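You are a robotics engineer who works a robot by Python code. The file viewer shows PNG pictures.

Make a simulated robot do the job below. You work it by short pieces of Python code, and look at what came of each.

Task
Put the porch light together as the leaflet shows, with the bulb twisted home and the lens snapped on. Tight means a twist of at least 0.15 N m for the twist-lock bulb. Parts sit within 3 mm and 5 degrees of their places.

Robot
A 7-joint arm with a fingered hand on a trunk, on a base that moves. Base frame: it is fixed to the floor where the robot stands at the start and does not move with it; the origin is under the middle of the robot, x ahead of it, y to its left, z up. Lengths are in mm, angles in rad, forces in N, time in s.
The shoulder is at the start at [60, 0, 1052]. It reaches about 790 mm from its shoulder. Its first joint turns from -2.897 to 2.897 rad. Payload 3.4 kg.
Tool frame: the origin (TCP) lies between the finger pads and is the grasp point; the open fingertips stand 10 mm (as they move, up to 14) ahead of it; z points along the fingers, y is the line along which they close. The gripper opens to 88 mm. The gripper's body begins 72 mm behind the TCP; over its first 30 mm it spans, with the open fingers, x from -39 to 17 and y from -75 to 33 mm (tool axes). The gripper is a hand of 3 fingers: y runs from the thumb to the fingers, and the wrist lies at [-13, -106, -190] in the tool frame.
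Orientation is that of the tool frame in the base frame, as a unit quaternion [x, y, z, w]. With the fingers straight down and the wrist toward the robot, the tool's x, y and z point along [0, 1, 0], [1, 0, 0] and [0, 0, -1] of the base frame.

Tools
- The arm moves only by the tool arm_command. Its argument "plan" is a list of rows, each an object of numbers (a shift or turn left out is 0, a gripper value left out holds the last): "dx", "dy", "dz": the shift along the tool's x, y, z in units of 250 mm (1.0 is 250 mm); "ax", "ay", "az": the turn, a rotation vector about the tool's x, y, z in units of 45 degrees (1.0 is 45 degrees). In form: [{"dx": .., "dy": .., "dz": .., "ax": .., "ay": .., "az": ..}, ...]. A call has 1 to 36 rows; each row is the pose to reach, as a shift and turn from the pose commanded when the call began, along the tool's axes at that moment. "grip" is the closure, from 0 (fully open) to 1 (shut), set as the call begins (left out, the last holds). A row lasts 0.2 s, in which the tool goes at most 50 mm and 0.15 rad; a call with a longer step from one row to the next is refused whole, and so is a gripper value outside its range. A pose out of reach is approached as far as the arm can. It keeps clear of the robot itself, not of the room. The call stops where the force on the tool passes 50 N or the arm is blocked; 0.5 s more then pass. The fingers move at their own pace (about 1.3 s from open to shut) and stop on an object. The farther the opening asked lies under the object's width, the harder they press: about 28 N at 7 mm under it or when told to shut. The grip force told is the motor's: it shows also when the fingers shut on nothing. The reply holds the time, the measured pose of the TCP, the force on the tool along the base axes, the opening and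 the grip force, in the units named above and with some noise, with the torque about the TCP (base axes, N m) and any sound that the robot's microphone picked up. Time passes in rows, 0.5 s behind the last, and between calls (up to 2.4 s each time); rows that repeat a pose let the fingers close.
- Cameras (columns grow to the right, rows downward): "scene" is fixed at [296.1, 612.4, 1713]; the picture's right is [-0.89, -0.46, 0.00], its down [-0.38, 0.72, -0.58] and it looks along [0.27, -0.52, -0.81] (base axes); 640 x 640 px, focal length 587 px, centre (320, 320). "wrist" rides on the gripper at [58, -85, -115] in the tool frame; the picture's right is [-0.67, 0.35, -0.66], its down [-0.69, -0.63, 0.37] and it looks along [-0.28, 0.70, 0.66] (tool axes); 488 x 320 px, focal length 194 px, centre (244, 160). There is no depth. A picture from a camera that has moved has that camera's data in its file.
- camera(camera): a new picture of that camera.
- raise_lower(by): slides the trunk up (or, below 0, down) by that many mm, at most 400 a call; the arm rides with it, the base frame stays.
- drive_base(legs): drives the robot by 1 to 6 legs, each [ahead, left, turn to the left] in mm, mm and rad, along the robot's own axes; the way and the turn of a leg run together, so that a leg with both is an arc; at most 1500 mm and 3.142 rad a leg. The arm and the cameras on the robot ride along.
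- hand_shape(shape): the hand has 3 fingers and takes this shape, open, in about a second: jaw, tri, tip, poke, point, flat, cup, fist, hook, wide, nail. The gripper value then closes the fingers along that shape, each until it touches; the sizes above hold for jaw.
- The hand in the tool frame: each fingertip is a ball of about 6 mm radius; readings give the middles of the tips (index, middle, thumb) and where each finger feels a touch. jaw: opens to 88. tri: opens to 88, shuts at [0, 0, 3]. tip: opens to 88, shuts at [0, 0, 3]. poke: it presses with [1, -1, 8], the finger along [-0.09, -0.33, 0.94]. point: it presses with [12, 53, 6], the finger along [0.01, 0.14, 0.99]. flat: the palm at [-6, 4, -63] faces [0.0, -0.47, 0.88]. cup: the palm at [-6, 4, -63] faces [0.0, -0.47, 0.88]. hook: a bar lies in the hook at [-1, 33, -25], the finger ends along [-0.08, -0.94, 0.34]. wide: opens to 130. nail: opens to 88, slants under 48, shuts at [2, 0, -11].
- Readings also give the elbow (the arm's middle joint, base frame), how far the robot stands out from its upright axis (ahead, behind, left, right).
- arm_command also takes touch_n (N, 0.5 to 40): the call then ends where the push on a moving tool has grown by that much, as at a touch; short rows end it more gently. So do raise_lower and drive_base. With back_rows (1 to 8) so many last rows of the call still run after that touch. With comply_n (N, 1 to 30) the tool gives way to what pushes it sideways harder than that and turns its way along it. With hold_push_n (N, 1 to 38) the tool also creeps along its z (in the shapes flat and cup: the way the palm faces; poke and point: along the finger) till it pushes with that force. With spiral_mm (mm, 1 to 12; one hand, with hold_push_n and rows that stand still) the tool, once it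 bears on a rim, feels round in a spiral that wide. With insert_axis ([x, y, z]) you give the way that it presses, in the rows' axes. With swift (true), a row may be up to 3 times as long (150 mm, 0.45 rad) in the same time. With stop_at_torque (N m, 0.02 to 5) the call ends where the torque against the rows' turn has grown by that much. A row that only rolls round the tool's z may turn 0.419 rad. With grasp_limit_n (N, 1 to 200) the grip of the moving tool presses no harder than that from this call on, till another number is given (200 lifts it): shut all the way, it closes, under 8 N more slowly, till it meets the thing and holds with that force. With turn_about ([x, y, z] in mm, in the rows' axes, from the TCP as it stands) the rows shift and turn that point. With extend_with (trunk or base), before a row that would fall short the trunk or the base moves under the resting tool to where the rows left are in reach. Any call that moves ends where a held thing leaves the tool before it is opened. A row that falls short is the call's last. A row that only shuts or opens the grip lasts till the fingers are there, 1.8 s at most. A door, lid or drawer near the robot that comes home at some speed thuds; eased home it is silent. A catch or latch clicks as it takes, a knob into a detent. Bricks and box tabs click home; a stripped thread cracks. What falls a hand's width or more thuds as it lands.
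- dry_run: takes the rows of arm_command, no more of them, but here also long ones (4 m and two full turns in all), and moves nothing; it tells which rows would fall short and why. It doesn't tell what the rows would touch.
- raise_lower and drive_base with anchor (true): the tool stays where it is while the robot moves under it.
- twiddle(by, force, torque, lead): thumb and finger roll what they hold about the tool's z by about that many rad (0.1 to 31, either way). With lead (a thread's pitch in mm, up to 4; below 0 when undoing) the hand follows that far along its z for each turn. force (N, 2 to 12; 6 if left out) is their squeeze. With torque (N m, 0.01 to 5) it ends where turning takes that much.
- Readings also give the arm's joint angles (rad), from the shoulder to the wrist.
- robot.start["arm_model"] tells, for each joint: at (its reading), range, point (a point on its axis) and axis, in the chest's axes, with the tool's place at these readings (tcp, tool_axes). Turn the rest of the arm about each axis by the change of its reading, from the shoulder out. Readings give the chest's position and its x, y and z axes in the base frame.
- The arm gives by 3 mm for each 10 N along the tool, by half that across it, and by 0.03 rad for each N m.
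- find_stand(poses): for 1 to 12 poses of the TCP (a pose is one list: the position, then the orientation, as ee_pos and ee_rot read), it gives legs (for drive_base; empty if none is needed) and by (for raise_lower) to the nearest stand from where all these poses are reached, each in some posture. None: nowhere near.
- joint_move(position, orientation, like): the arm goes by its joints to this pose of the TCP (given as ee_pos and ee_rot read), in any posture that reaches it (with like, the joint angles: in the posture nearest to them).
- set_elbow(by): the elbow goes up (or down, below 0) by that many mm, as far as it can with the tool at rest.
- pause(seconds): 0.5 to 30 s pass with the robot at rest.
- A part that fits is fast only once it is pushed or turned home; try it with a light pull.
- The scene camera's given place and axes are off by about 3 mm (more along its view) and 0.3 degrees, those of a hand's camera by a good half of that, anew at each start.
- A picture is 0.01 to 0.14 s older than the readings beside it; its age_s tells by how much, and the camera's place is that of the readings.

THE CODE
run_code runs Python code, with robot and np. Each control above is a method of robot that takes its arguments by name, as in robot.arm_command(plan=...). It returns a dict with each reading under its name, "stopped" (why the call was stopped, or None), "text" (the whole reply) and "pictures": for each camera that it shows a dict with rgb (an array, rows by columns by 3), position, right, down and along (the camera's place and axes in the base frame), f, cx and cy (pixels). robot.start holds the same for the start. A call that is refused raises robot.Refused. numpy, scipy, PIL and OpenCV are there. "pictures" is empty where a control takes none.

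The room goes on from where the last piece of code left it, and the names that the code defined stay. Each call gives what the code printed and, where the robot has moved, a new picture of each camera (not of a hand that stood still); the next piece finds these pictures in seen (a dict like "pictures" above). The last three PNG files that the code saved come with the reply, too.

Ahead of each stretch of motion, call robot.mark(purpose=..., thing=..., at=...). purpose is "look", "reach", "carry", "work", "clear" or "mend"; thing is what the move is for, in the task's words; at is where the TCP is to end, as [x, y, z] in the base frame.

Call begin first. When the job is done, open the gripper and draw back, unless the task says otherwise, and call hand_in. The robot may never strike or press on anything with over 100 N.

Request:
begin()

```text
The code runs in /workdir/runs/start0.
time_s: 0.0
ee_pos: [328.3, -222.3, 1086.6]
ee_rot: [0.707, 0.707, 0.0, -0.001]
force: [0.1, 0.6, 0.8]
ft_torque: [-0.02, 0.02, 0.01]
grip_width: 87.5
finger_force: 0.2
shape: jaw
fingertips: [[5.1, 48.9, 2.6], [-9.1, 50.6, 3.1], [-0.4, -49.8, 0.6]]
joint angles: [-0.157, -0.408, -0.902, 2.019, 0.155, 0.909, -0.85]
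elbow: [-19.7, -40.9, 1296.5]
trunk travel left (down, up): [-525.0, 65.0]
robot x, y, heading: [1.1, 0.7, 0.003]
stands out: [393.0, 245.0, 238.0, 288.0]
chest position: [-0.8, -0.2, 1052.5]
chest axes: [[1.0, 0.0, 0.0008], [0.0, 1.0, -0.0002], [-0.0008, 0.0002, 1.0]]
at 0 s; pictures: scene, wrist
```

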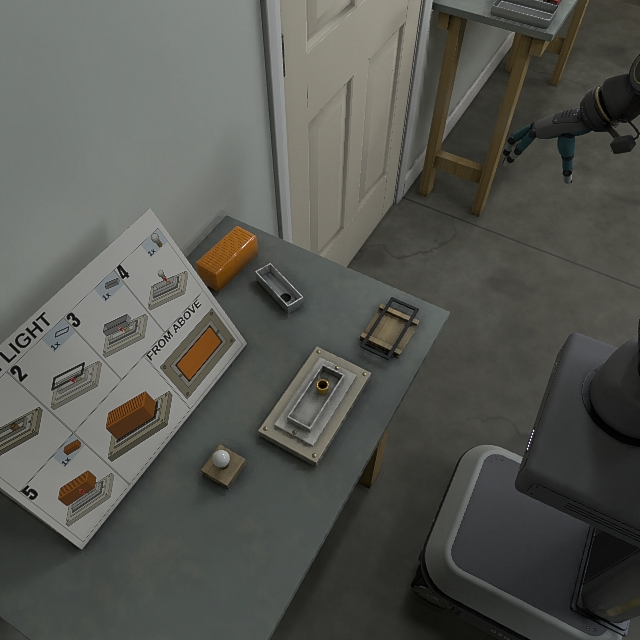

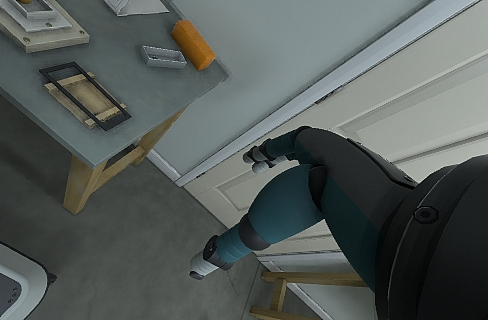

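```python
from PIL import Image
import json
print(robot.start.keys())
print(robot.start['arm_model'])
P=robot.start['pictures']
for k,v in P.items():
    print(k,{a:b for a,b in v.items() if a!='rgb'})
def crop(im,box,s,name):
    I=Image.fromarray(im).crop(box); I=I.resize((int(I.width*s),int(I.height*s)),Image.LANCZOS); I.save(name); return I
sc=P['scene']['rgb']
crop(sc,(0,190,260,560),4,'a.png')
crop(sc,(180,210,450,500),4,'b.png')
crop(P['wrist']['rgb'],(0,0,244,160),5,'c.png')
```

```text
dict_keys(['stopped', 'text', 'time_s', 'ee_pos', 'ee_rot', 'force', 'ft_torque', 'grip_width', 'finger_force', 'shape', 'fingertips', 'joint angles', 'elbow', 'trunk travel left (down, up)', 'robot x, y, heading', 'stands out', 'chest position', 'chest axes', 'pictures', 'arm_model'])
{'at': [-0.15621, -0.40788, -0.90234, 2.01935, 0.15551, 0.91001, -0.84928], 'range': [[-2.86234, 2.86234], [-1.46608, 2.05949], [-2.56563, 2.56563], [0.03491, 2.56563], [-2.86234, 2.86234], [-2.00713, 2.00713], [-3.00197, 3.00197]], 'point': [[60.7, -0.2, -153.2], [60.9, -0.2, 0.3], [30.3, -5.0, 72.0], [-17.5, -39.8, 247.8], [58.7, -110.8, 262.2], [224.8, -235.8, 224.7], [266.9, -235.8, 168.8]], 'axis': [[-0.0008, 0.0002, -1.0], [-0.1556, 0.9878, 0.0003], [-0.3911, -0.0619, 0.9183], [0.6154, 0.7242, 0.311], [0.7862, -0.592, -0.1773], [0.5994, 0.6607, 0.4518], [0.6012, 0.001, -0.7991]], 'slides': [False, False, False, False, False, False, False], 'tcp': [330.5, -222.9, 34.8], 'tool_axes': [[-0.0009, 1.0, 0.0006], [1.0, 0.0009, -0.0008], [-0.0008, 0.0006, -1.0]]}
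scene {'position': array([ 296.1,  612.4, 1713. ]), 'right': array([-0.8861, -0.4636,  0.    ]), 'down': array([-0.3764,  0.7194, -0.5838]), 'along': array([ 0.2706, -0.5172, -0.8119]), 'f': 587.2, 'cx': 320.0, 'cy': 320.0, 'age_s': 0.037}
wrist {'position': array([ 244.2, -164.3, 1202.7]), 'right': array([ 0.3479, -0.6696,  0.6561]), 'down': array([-0.6288, -0.6858, -0.3665]), 'along': array([ 0.6954, -0.2851, -0.6596]), 'f': 193.9, 'cx': 244.0, 'cy': 160.0, 'age_s': 0.024}
at 0 s; pictures: a.png, b.png, c.png
```

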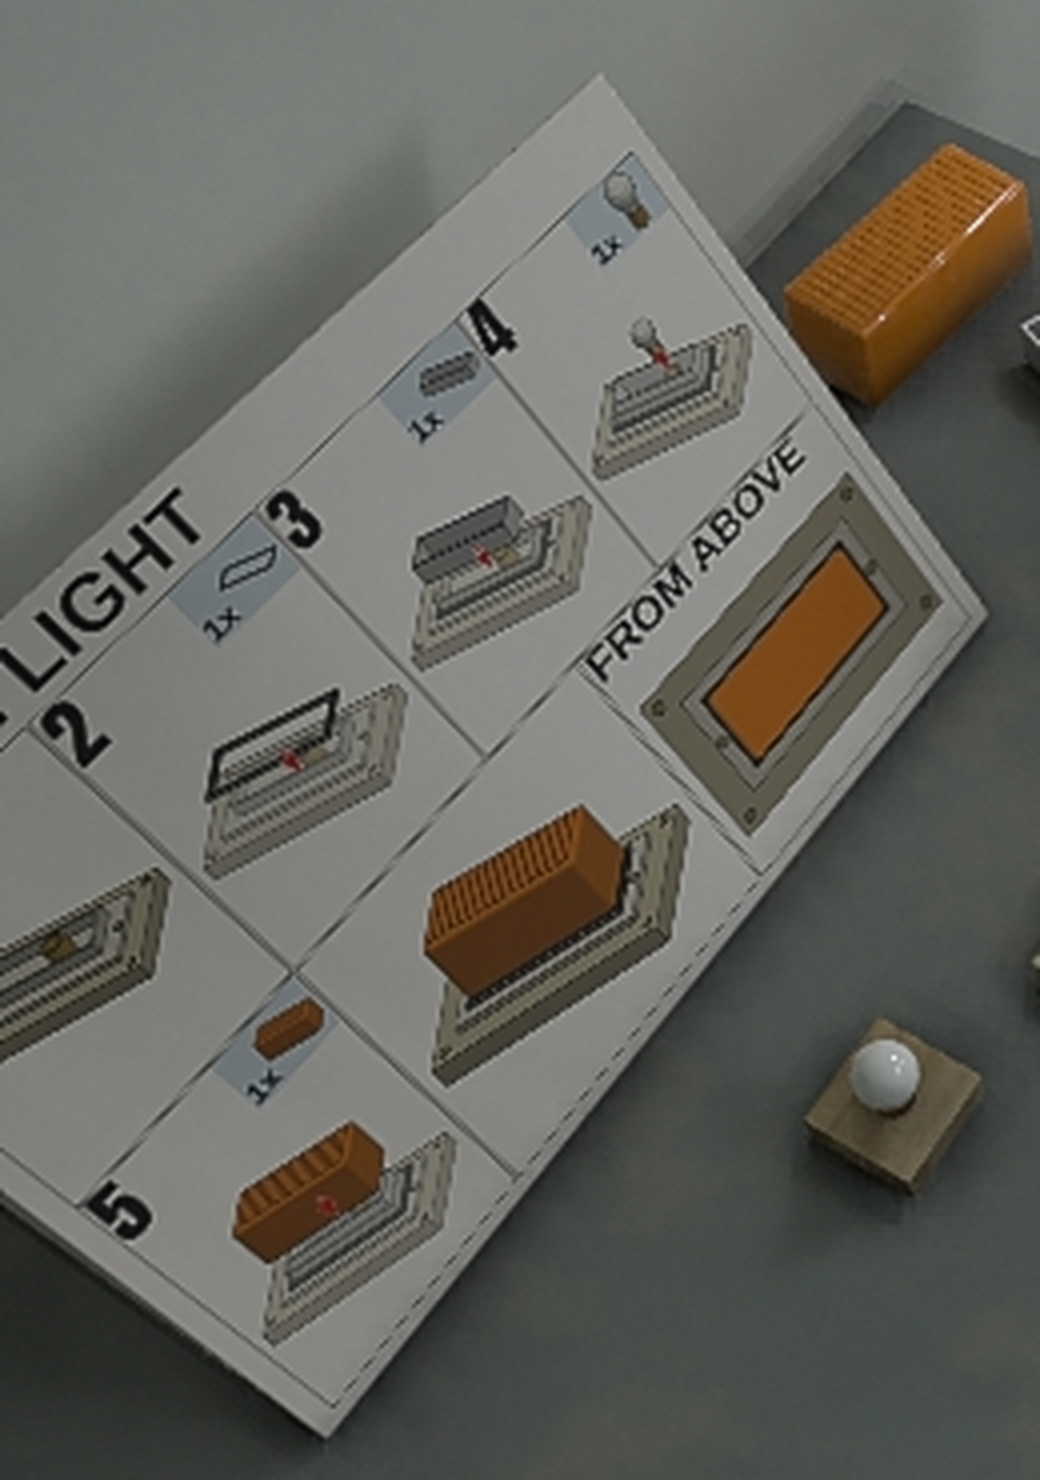

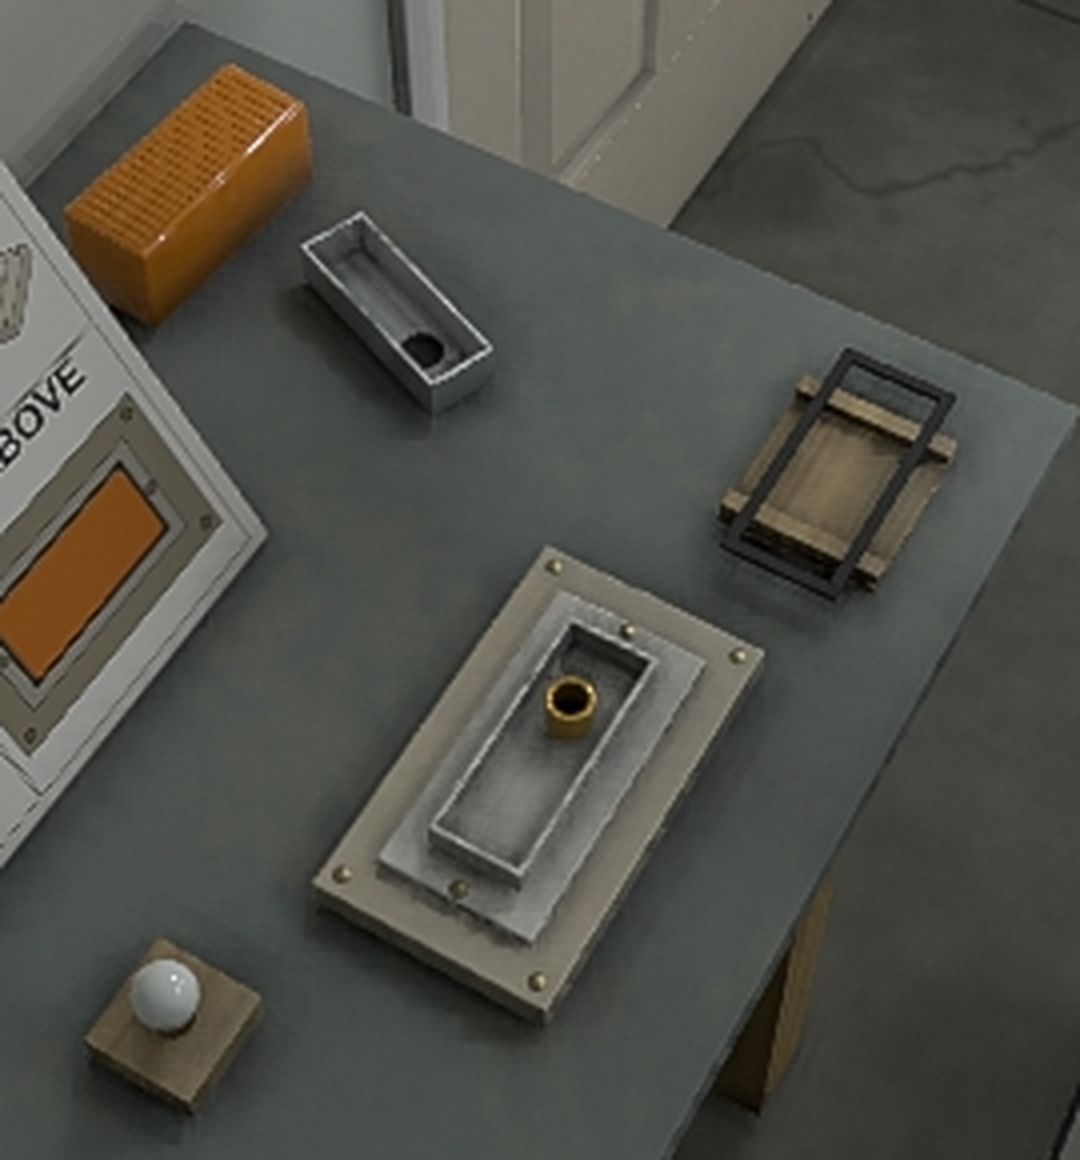

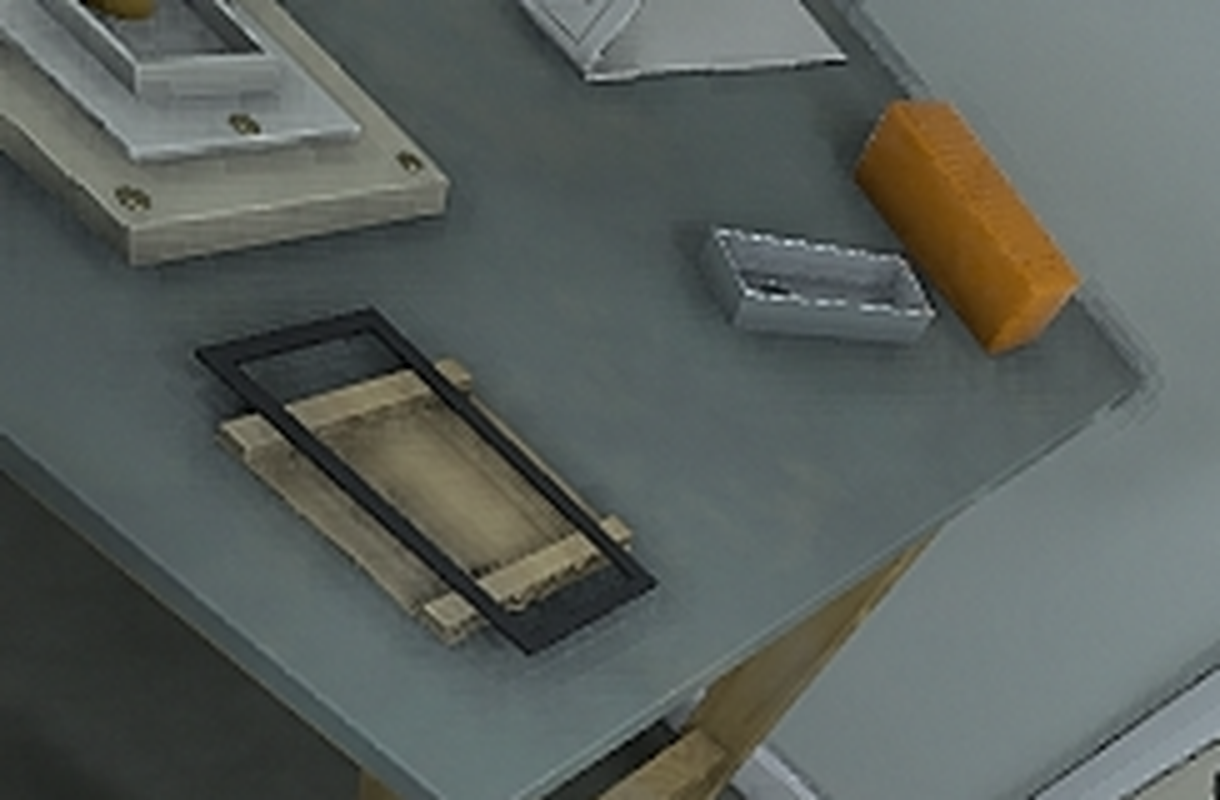

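```python
import cv2
from scipy.spatial.transform import Rotation as Rot
def snap(cam,n=8):
    L=[];
    for i in range(n):
        r=robot.camera(camera=cam); L.append(r['pictures'][cam])
    d=dict(L[-1]); d['rgb']=np.mean([l['rgb'].astype(float) for l in L],0)
    for k in ['position','right','down','along']:
        d[k]=np.mean([l[k] for l in L],0)
    d['spread']=np.std([l['position'] for l in L],0)
    return d
S0=snap('scene',12); W0=snap('wrist',12)
print(S0['spread'],W0['spread'])
from PIL import ImageDraw
def zoom(c,box,s,name,pts=None,gam=1.0,grid=10,lines=None,gain=1.0):
    im=np.clip(255*(np.clip(c['rgb']*gain,0,255)/255.)**gam,0,255).astype(np.uint8)
    I=Image.fromarray(im).crop(box); I=I.resize((int(I.width*s),int(I.height*s)),Image.BICUBIC)
    D=ImageDraw.Draw(I)
    # continuous coords: pixel i spans i..i+1
    if grid:
        for x in range((box[0]//grid+1)*grid,box[2],grid):
            D.line([((x-box[0])*s,0),((x-box[0])*s,8)],fill=(255,255,0)); D.text(((x-box[0])*s+2,8),str(x),fill=(255,255,0))
        for y in range((box[1]//grid+1)*grid,box[3],grid):
            D.line([(0,(y-box[1])*s),(8,(y-box[1])*s)],fill=(255,255,0)); D.text((10,(y-box[1])*s-5),str(y),fill=(255,255,0))
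    if pts is not None:
        for p in pts:
            x=(p[0]-box[0])*s;y=(p[1]-box[1])*s
            D.line([(x-4,y),(x+4,y)],fill=(255,0,0));D.line([(x,y-4),(x,y+4)],fill=(255,0,0))
    if lines is not None:
        for L in lines:
            D.line([((p[0]-box[0])*s,(p[1]-box[1])*s) for p in L],fill=(0,255,0))
    I.save(name)
zoom(S0,(250,335,380,475),8,'a.png',gam=0.8)
zoom(S0,(345,285,435,370),12,'b.png',gam=0.7)
zoom(S0,(190,215,315,320),9,'c.png',gam=0.8)
```

```text
[5.68434189e-14 1.13686838e-13 0.00000000e+00] [2.84217094e-14 2.84217094e-14 2.27373675e-13]
at 0 s; pictures: a.png, b.png, c.png
```

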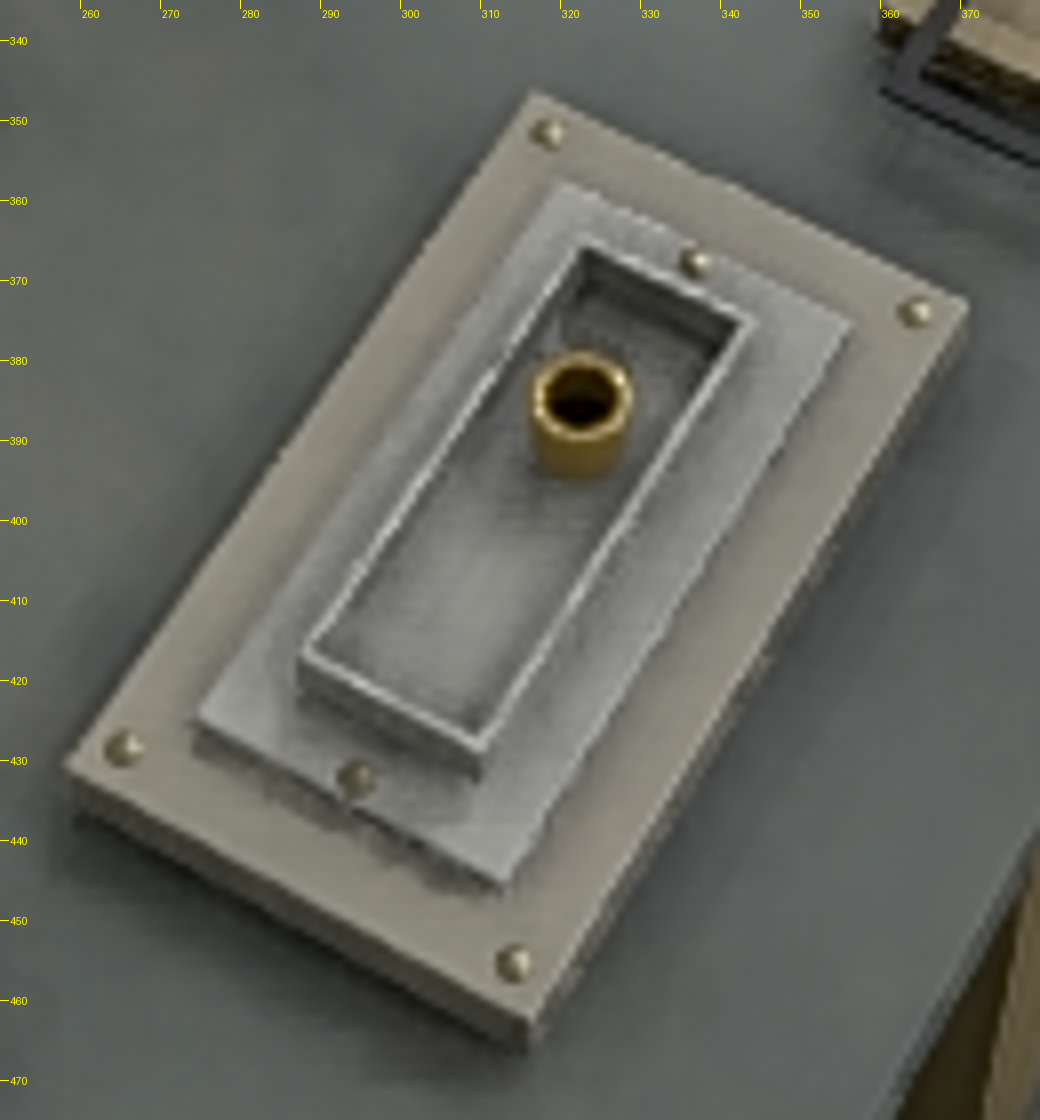

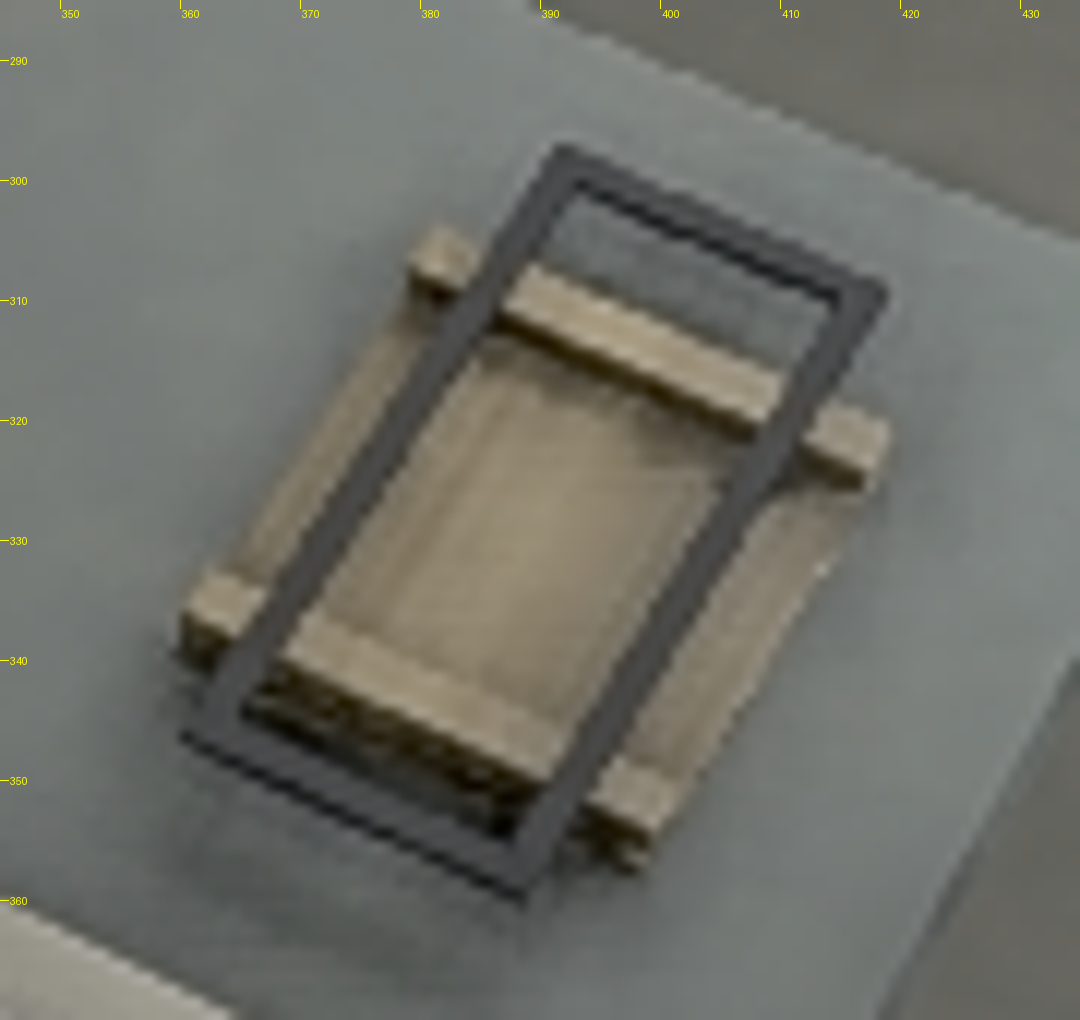

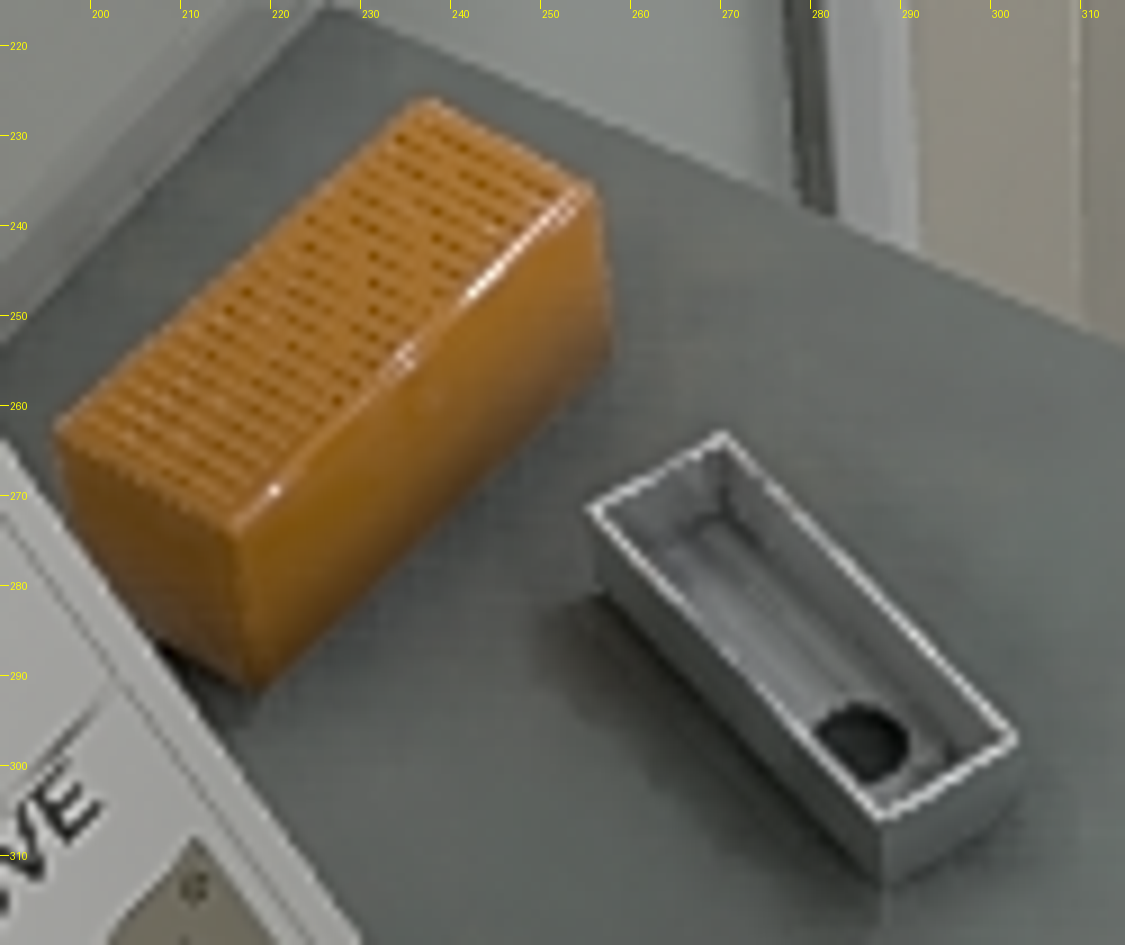

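```python
zoom(W0,(0,0,140,140),8,'a.png',gam=0.8)
zoom(W0,(130,10,240,90),10,'b.png',gam=0.8)
# rectify leaflet
src=np.float32([[150.5,208],[247,343],[82,550],[-60,385]])
zoom(S0,(190,435,255,495),14,'c.png',gam=0.8)
```

```text
at 0 s; pictures: a.png, b.png, c.png
```

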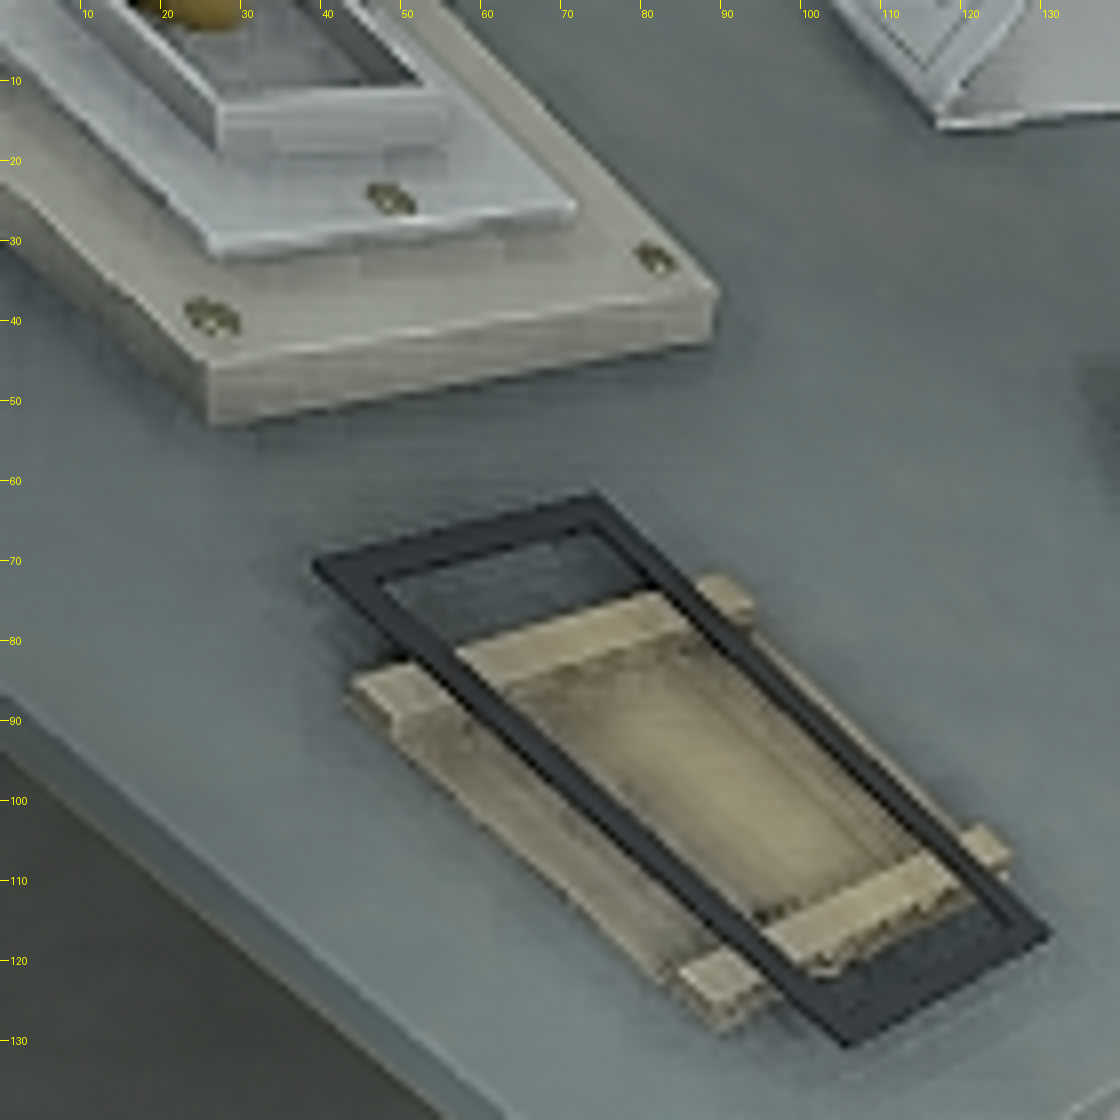

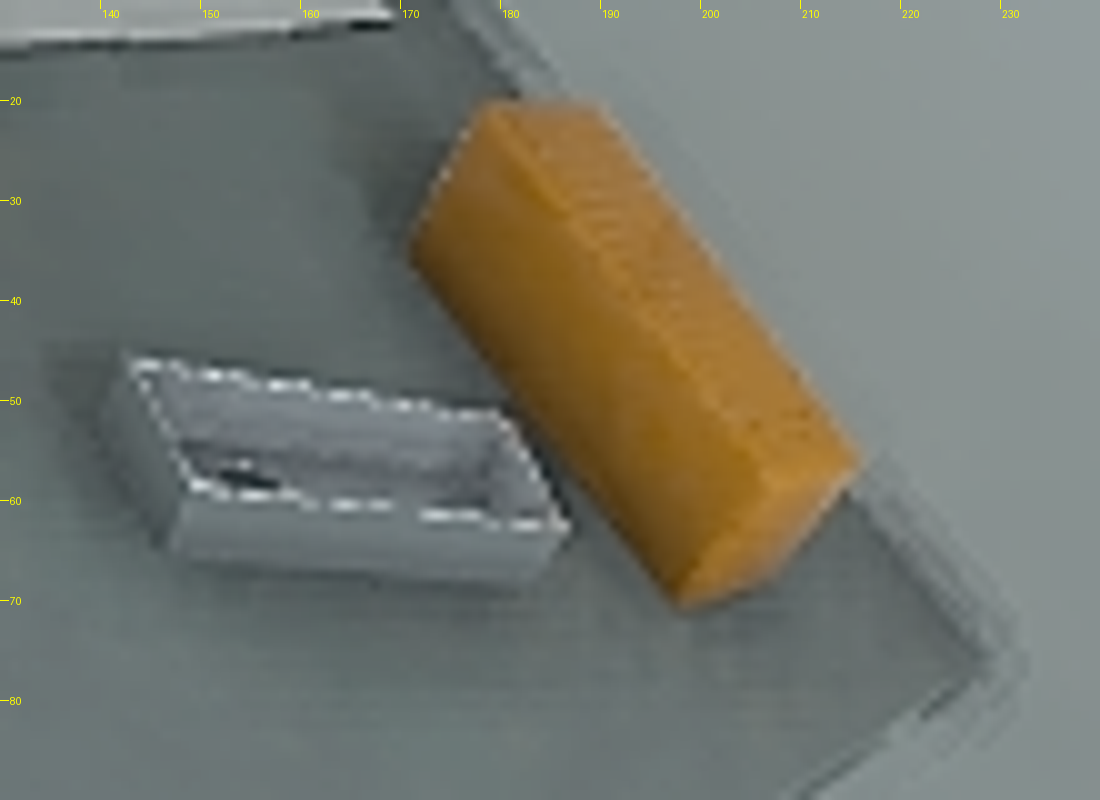

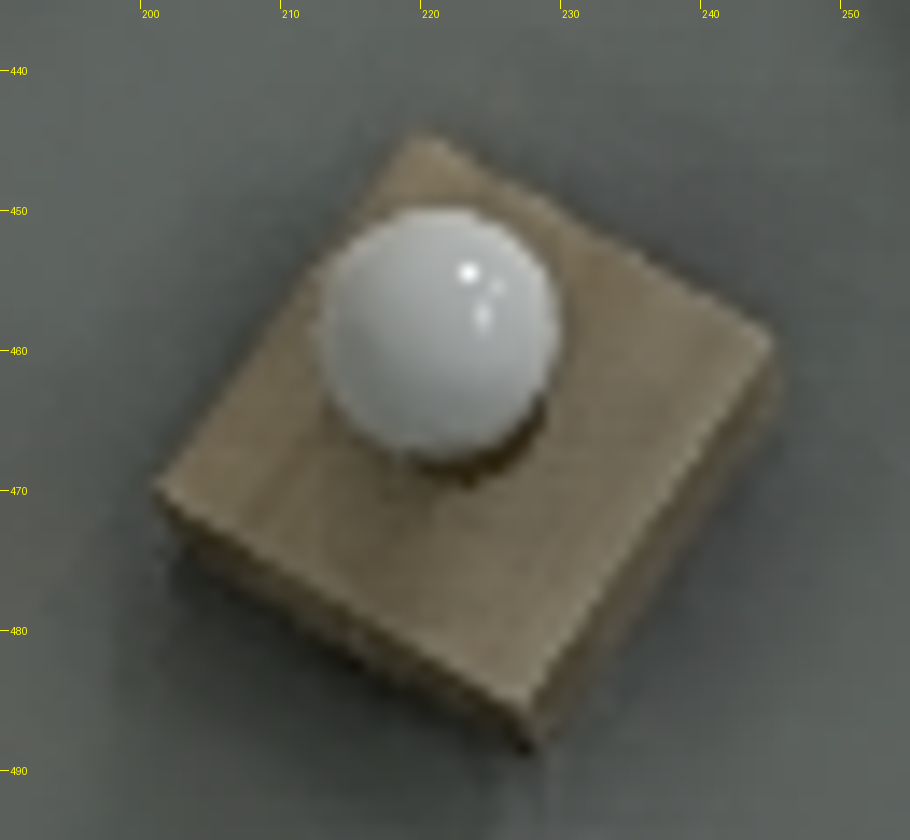

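```python
np.set_printoptions(precision=1,suppress=True,linewidth=150)
def ray(c,u,v):
    d=c['along']+c['right']*(u-c['cx'])/c['f']+c['down']*(v-c['cy'])/c['f']; return d/np.linalg.norm(d)
def onz(c,u,v,z):
    d=ray(c,u,v); return c['position']+d*(z-c['position'][2])/d[2]
def proj(c,p):
    q=np.atleast_2d(p)-c['position']; a=q@c['along']
    return np.stack([c['cx']+c['f']*(q@c['right'])/a, c['cy']+c['f']*(q@c['down'])/a],1)
def tri(obs):
    A=np.zeros((3,3));b=np.zeros(3)
    for c,u,v in obs:
        d=ray(c,u,v);M=np.eye(3)-np.outer(d,d);A+=M;b+=M@c['position']
    p=np.linalg.solve(A,b)
    return p,[ (proj(c,p)[0]-[u,v]).round(1) for c,u,v in obs]
pairs={
'board near-right top':((371.2,372.5),(26,45.3)),
'board far-right top':((316.7,346.2),(89.7,36)),
'screw near':((364.5,373.9),(26.5,39.6)),
'screw far':((318.5,351.5),(81.8,32.2)),
'screw mid':((336.8,367.7),(48.8,24.8)),
'plate near':((356.7,375.2),(26,30)),
'plate far':((320.2,357.5),(72,25.4)),
'rim near':((344.5,374.8),(27,13.8)),
'rim far':((322.5,364.7),(56.5,11.5)),
'gask near-left':((388.8,358.8),(38.7,70)),
'gask far-left':((360,345.5),(74.5,61.3)),
'gask far-right':((391.7,296.7),(131.5,116.3)),
'gask near-right':((419.3,308.8),(106,130.5)),
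'refl A':((288.2,305.7),(143,46)),
'refl B':((303.2,297),(149,59)),
'refl C':((270.3,263),(187,62.7)),
'refl D':((255.3,271.3),(180,51.3)),
'lens bot near left':((218.5,292.3),(170.7,35.5)),
'lens bot near right':((258.3,254),(198,71)),
'lens top far right':((237.5,225.5),(216.3,56)),
'lens top far left':((195.8,262.3),(189.5,20)),
'table far':((226,215.5),(229.5,76.5)),
}
for k,(a,b) in pairs.items():
    p,e=tri([(S0,*a),(W0,*b)]); print(k,p,e)
```

```text
board near-right top [457.8 110.  832. ] [array([0.5, 0.5]), array([ 0.9, -0.2])]
board far-right top [567.6 105.1 830.9] [array([0.3, 0.5]), array([ 0.6, -0.1])]
screw near [466.4 118.4 832.5] [array([0.6, 0.7]), array([ 1.2, -0.2])]
screw far [559.1 114.3 832.2] [array([0.3, 0.5]), array([ 0.6, -0.1])]
screw mid [513.6 132.5 838.4] [array([0.4, 0.5]), array([ 0.7, -0.1])]
plate near [476.2 129.8 837.5] [array([0.6, 0.7]), array([ 1.3, -0.2])]
plate far [549.7 126.4 837.1] [array([0.2, 0.3]), array([ 0.3, -0.1])]
rim near [492.3 145.6 849.9] [array([0.6, 0.8]), array([ 1.2, -0.2])]
rim far [536.3 144.4 850.3] [array([-0.1, -0.1]), array([-0.1, -0. ])]
gask near-left [441.4  69.3 829.8] [array([0.9, 0.9]), array([ 1.6, -0.4])]
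gask far-left [499.4  67.1 829.6] [array([0.5, 0.6]), array([ 0.9, -0.2])]
gask far-right [494.4 -63.4 827.2] [array([0.3, 0.5]), array([ 0.5, -0.2])]
gask near-right [436.3 -60.8 827.2] [array([0.5, 0.6]), array([ 0.8, -0.3])]
refl A [655.8  52.9 837. ] [array([0. , 0.1]), array([ 0.1, -0. ])]
refl B [640.9  21.4 835.9] [array([0.2, 0.3]), array([ 0.3, -0.1])]
refl C [740.3 -24.  836.7] [array([-0.2, -0.4]), array([-0.3,  0.1])]
refl D [753.5  10.1 837.4] [array([0.1, 0.4]), array([ 0.3, -0.1])]
lens bot near left [802.9  71.9 813.9] [array([-0.1, -0.3]), array([-0.2,  0. ])]
lens bot near right [786.2 -50.6 813.1] [array([-0.1, -0.2]), array([-0.2,  0. ])]
lens top far right [833.2 -56.8 868.1] [array([-0.1, -0.5]), array([-0.3,  0.1])]
lens top far left [849.4  64.8 869.4] [array([-0. ,  0.1]), array([ 0.1, -0. ])]
table far [ 911.  -119.9  809.1] [array([-0.3, -1.3]), array([-0.8,  0.2])]
at 0 s; pictures: none, as the robot has not moved
```

```python
def rect(c,px,z,name):
    p=np.array([onz(c,*q,z) for q in px]); 
    e=[p[(i+1)%4]-p[i] for i in range(4)]
    print(name,'centre',p.mean(0),'sides',[round(float(np.linalg.norm(x)),1) for x in e],'ang',[round(float(np.degrees(np.arctan2(x[1],x[0]))),1) for x in e]); print(p)
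    return p
rect(S0,[(371.2,372.5),(316.7,346.2),(258,430.3),(316.5,462.3)],831,'board')
rect(S0,[(356.7,375.2),(320.2,357.5),(274,424.5),(313.2,445)],837,'plate')
rect(S0,[(344.5,374.8),(322.5,364.7),(287,417),(310.7,429.3)],850,'rim')
rect(S0,[(388.8,358.8),(360,345.5),(391.7,296.7),(419.3,308.8)],829,'gasket')
rect(S0,[(387.3,355),(364.8,344),(392.8,300),(414.8,309.7)],829,'gasket in')
rect(S0,[(288.2,305.9),(303.4,297),(270.3,262.7),(255,271.3)],837,'refl')
rect(S0,[(216.3,273.5),(256.3,235.7),(237.5,225.3),(195.6,262.3)],869,'lens')
rect(S0,[(220,444),(245.3,459.3),(227.3,485.5),(200.7,469.5)],830,'block')
for z in (850,855,860): print('socket',onz(S0,322.7,384.5,z))
for z in (840,845,850): print('bulb',onz(S0,221.2,458.8,z), 17.4/587.2*((onz(S0,221.2,458.8,z)-S0['position'])@S0['along']))
print('hole',onz(S0,285.7,297.5,814))
for q in [(450,311),(226,215.5),(270,640),(247,343),(82,550)]: print(q,onz(S0,*q,812))
# leaflet plane: bottom edge on table, rectify
B1=onz(S0,247,343,813);B0=onz(S0,82,550,813)
ex=(B1-B0)/np.linalg.norm(B1-B0)
d=ray(S0,150.5,208); t=((B1-S0['position'])@ex)/(d@ex); T1=S0['position']+t*d
print(B0,B1,T1)
ey=(T1-B1)
H=np.linalg.norm(ey); Wd=np.linalg.norm(B1-B0); s=3.2
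uu,vv=np.meshgrid(np.arange(int(Wd*s))/s,np.arange(int(H*s))/s)
pts=B0+uu[...,None]*ex+(1-vv/H)[...,None]*ey
px=proj(S0,pts.reshape(-1,3)).reshape(*uu.shape,2).astype(np.float32)-0.5
out=cv2.remap(S0['rgb'].astype(np.float32),px[...,0],px[...,1],cv2.INTER_CUBIC)
Image.fromarray(np.clip(out*1.5,0,255).astype(np.uint8)).save('a.png')
```

```text
board centre [517.9 201.2 831. ] sides [109.5, 189.2, 110.1, 189.0] ang [-2.3, 87.4, 177.8, -92.4]
[[459.1 108.9 831. ]
 [568.5 104.5 831. ]
 [577.  293.6 831. ]
 [466.9 297.8 831. ]]
plate centre [517.3 201.6 837. ] sides [72.3, 149.0, 73.4, 148.1] ang [-2.1, 87.3, 178.5, -92.4]
[[477.8 128.8 837. ]
 [550.1 126.1 837. ]
 [557.3 274.9 837. ]
 [483.9 276.8 837. ]]
rim centre [517.2 202.  850. ] sides [42.3, 114.4, 44.2, 115.2] ang [-0.6, 87.3, 178.3, -91.7]
[[493.8 144.8 850. ]
 [536.1 144.4 850. ]
 [541.4 258.7 850. ]
 [497.3 260.  850. ]]
gasket centre [469.2   2.7 829. ] sides [57.2, 128.8, 57.6, 128.2] ang [-1.8, -92.7, 177.6, 87.2]
[[443.6  67.8 829. ]
 [500.8  66.  829. ]
 [494.9 -62.7 829. ]
 [437.3 -60.3 829. ]]
gasket in centre [469.4   2.5 829. ] sides [45.5, 115.5, 45.8, 116.2] ang [-3.4, -92.3, 177.5, 87.5]
[[449.2  61.7 829. ]
 [494.5  59.  829. ]
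 [489.8 -56.4 829. ]
 [444.  -54.4 829. ]]
refl centre [697.8  15.1 837. ] sides [35.1, 108.8, 36.4, 108.4] ang [-115.5, -24.5, 65.3, 156.2]
[[655.8  53.2 837. ]
 [640.7  21.5 837. ]
 [739.7 -23.7 837. ]
 [754.9   9.4 837. ]]
lens centre [816.4   7.6 869. ] sides [119.4, 48.7, 121.6, 50.7] ang [-97.6, -8.3, 81.5, 174.2]
[[799.7  69.7 869. ]
 [783.8 -48.6 869. ]
 [832.1 -55.6 869. ]
 [850.1  64.7 869. ]]
block centre [595.5 368.4 830. ] sides [49.9, 49.0, 50.9, 50.0] ang [176.3, 87.6, -2.6, -93.7]
[[619.  342.  830. ]
 [569.3 345.2 830. ]
 [571.4 394.2 830. ]
 [622.3 391.9 830. ]]
socket [517.9 178.6 850. ]
socket [516.6 181.2 855. ]
socket [515.4 183.7 860. ]
bulb [600. 365. 840.] 27.231092744609978
bulb [598.3 366.5 845. ] 27.07513001411393
bulb [596.6 367.9 850. ] 26.919167283617885
hole [679.6  22.9 814. ]
(450, 311) [386.1 -95.5 812. ]
(226, 215.5) [ 906.2 -114.3  812. ]
(270, 640) [408.5 544.1 812. ]
(247, 343) [691.2 146.8 812. ]
(82, 550) [713.7 571.3 812. ]
[713.3 571.3 813. ] [690.7 147.3 813. ] [ 839.6  139.4 1076.5]
at 0 s; pictures: a.png
```

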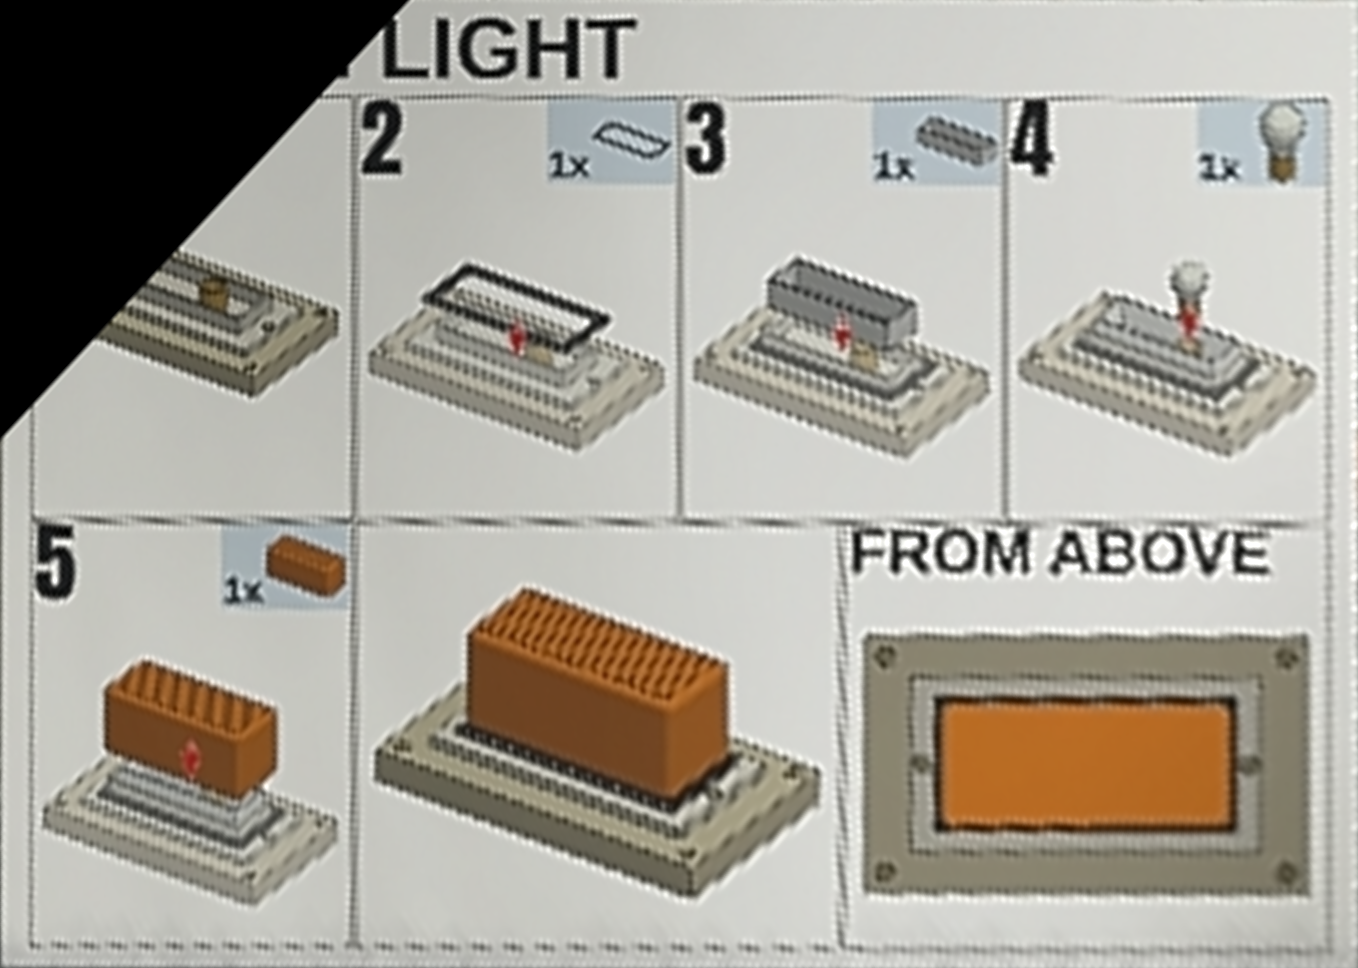

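```python
def Rdown(yaw_deg):
    a=np.radians(yaw_deg); y=np.array([np.cos(a),np.sin(a),0]); z=np.array([0,0,-1.]); x=np.cross(y,z)
    return np.stack([x,y,z],1)
def pose(p,yaw): return list(map(float,p))+list(map(float,Rot.from_matrix(Rdown(yaw)).as_quat()))
print(pose([0,0,0],0))
G=pose([469,3,833],-2.5); B=pose([517,202,848],-2.5); 
R1=pose([698,15,836],-114.3); R2=pose([698,15,836],65.7); B2=pose([517,202,860],177.5)
L=pose([816,8,855],-8); BU=pose([597,368,850],0)
for n,ps in dict(G=[G,B],R1=[R1,B],R2=[R2,B2],L=[L,B],BU=[BU,B],all1=[G,B,R1,L,BU],all2=[G,B,R2,B2,L,BU]).items():
    r=robot.find_stand(poses=ps); print(n,r['text'])
print('leg',onz(S0,370,486,0),onz(S0,360,482,0), onz(W0,75,214,0),onz(W0,65,205,0))
print(tri([(S0,370,486),(W0,75,214)]))
for q in [(572,333),(518,482),(480,445),(465,455),(412,585),(430,560)]:
    print(q,[onz(S0,*q,z) for z in (100,200,300,850,900)])
print('wrist table edge',onz(W0,95,165,812),onz(W0,0,87,812))
zoom(S0,(330,300,640,640),3,'a.png',gam=0.6,grid=50)
zoom(S0,(480,30,640,200),6,'b.png',gam=0.6,grid=50)
zoom(W0,(160,100,400,300),5,'c.png',gam=0.6,grid=50)
```

```text
[0.0, 0.0, 0.0, 0.7071067811865475, 0.7071067811865475, 0.0, 0.0]
G legs: []
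by: 0.0
R1 legs: [[150.0, 75.0, 0.0]]
by: 0.0
R2 legs: [[150.0, 0.0, 0.0]]
by: 0.0
L legs: [[150.0, 0.0, 0.0]]
by: 0.0
BU legs: [[75.0, 75.0, 0.0]]
by: 0.0
all1 legs: [[225.0, 150.0, 0.0], [0.0, 0.0, 1.047]]
by: -200.0
all2 legs: [[150.0, 75.0, 0.0], [0.0, 0.0, -0.524]]
by: -200.0
leg [451.7  -7.1   0. ] [483.4  -4.4   0. ] [440.  -67.3   0. ] [447.5  -9.4   0. ]
(array([ 463.2,  -56.4, -137. ]), [array([0.2, 0.2]), array([ 0.2, -0.1])])
(572, 333) [array([  65.3, -756.9,  100. ]), array([  79.6, -672.1,  200. ]), array([  93.9, -587.2,  300. ]), array([ 172.6, -120.2,  850. ]), array([179.8, -77.8, 900. ])]
(518, 482) [array([  77.2, -175.2,  100. ]), array([  90.8, -126.3,  200. ]), array([104.4, -77.5, 300. ]), array([179., 191., 850.]), array([185.8, 215.5, 900. ])]
(480, 445) [array([ 208.3, -232.5,  100. ]), array([ 213.7, -180.1,  200. ]), array([ 219.2, -127.7,  300. ]), array([249.1, 160.4, 850. ]), array([251.8, 186.5, 900. ])]
(465, 455) [array([ 236.9, -182.6,  100. ]), array([ 240.5, -133.3,  200. ]), array([244.2, -84. , 300. ]), array([264.4, 187.1, 850. ]), array([266.2, 211.7, 900. ])]
(412, 585) [array([239. , 214.7, 100. ]), array([242.5, 239.3, 200. ]), array([246., 264., 300.]), array([265.5, 399.6, 850. ]), array([267.3, 411.9, 900. ])]
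(430, 560) [array([220.5, 136.4, 100. ]), array([225.2, 165.9, 200. ]), array([229.9, 195.4, 300. ]), array([255.7, 357.7, 850. ]), array([258. , 372.5, 900. ])]
wrist table edge [381.4 -93.8 812. ] [387.6  72.3 812. ]
at 0 s; pictures: scene, wrist, a.png, b.png, c.png
```

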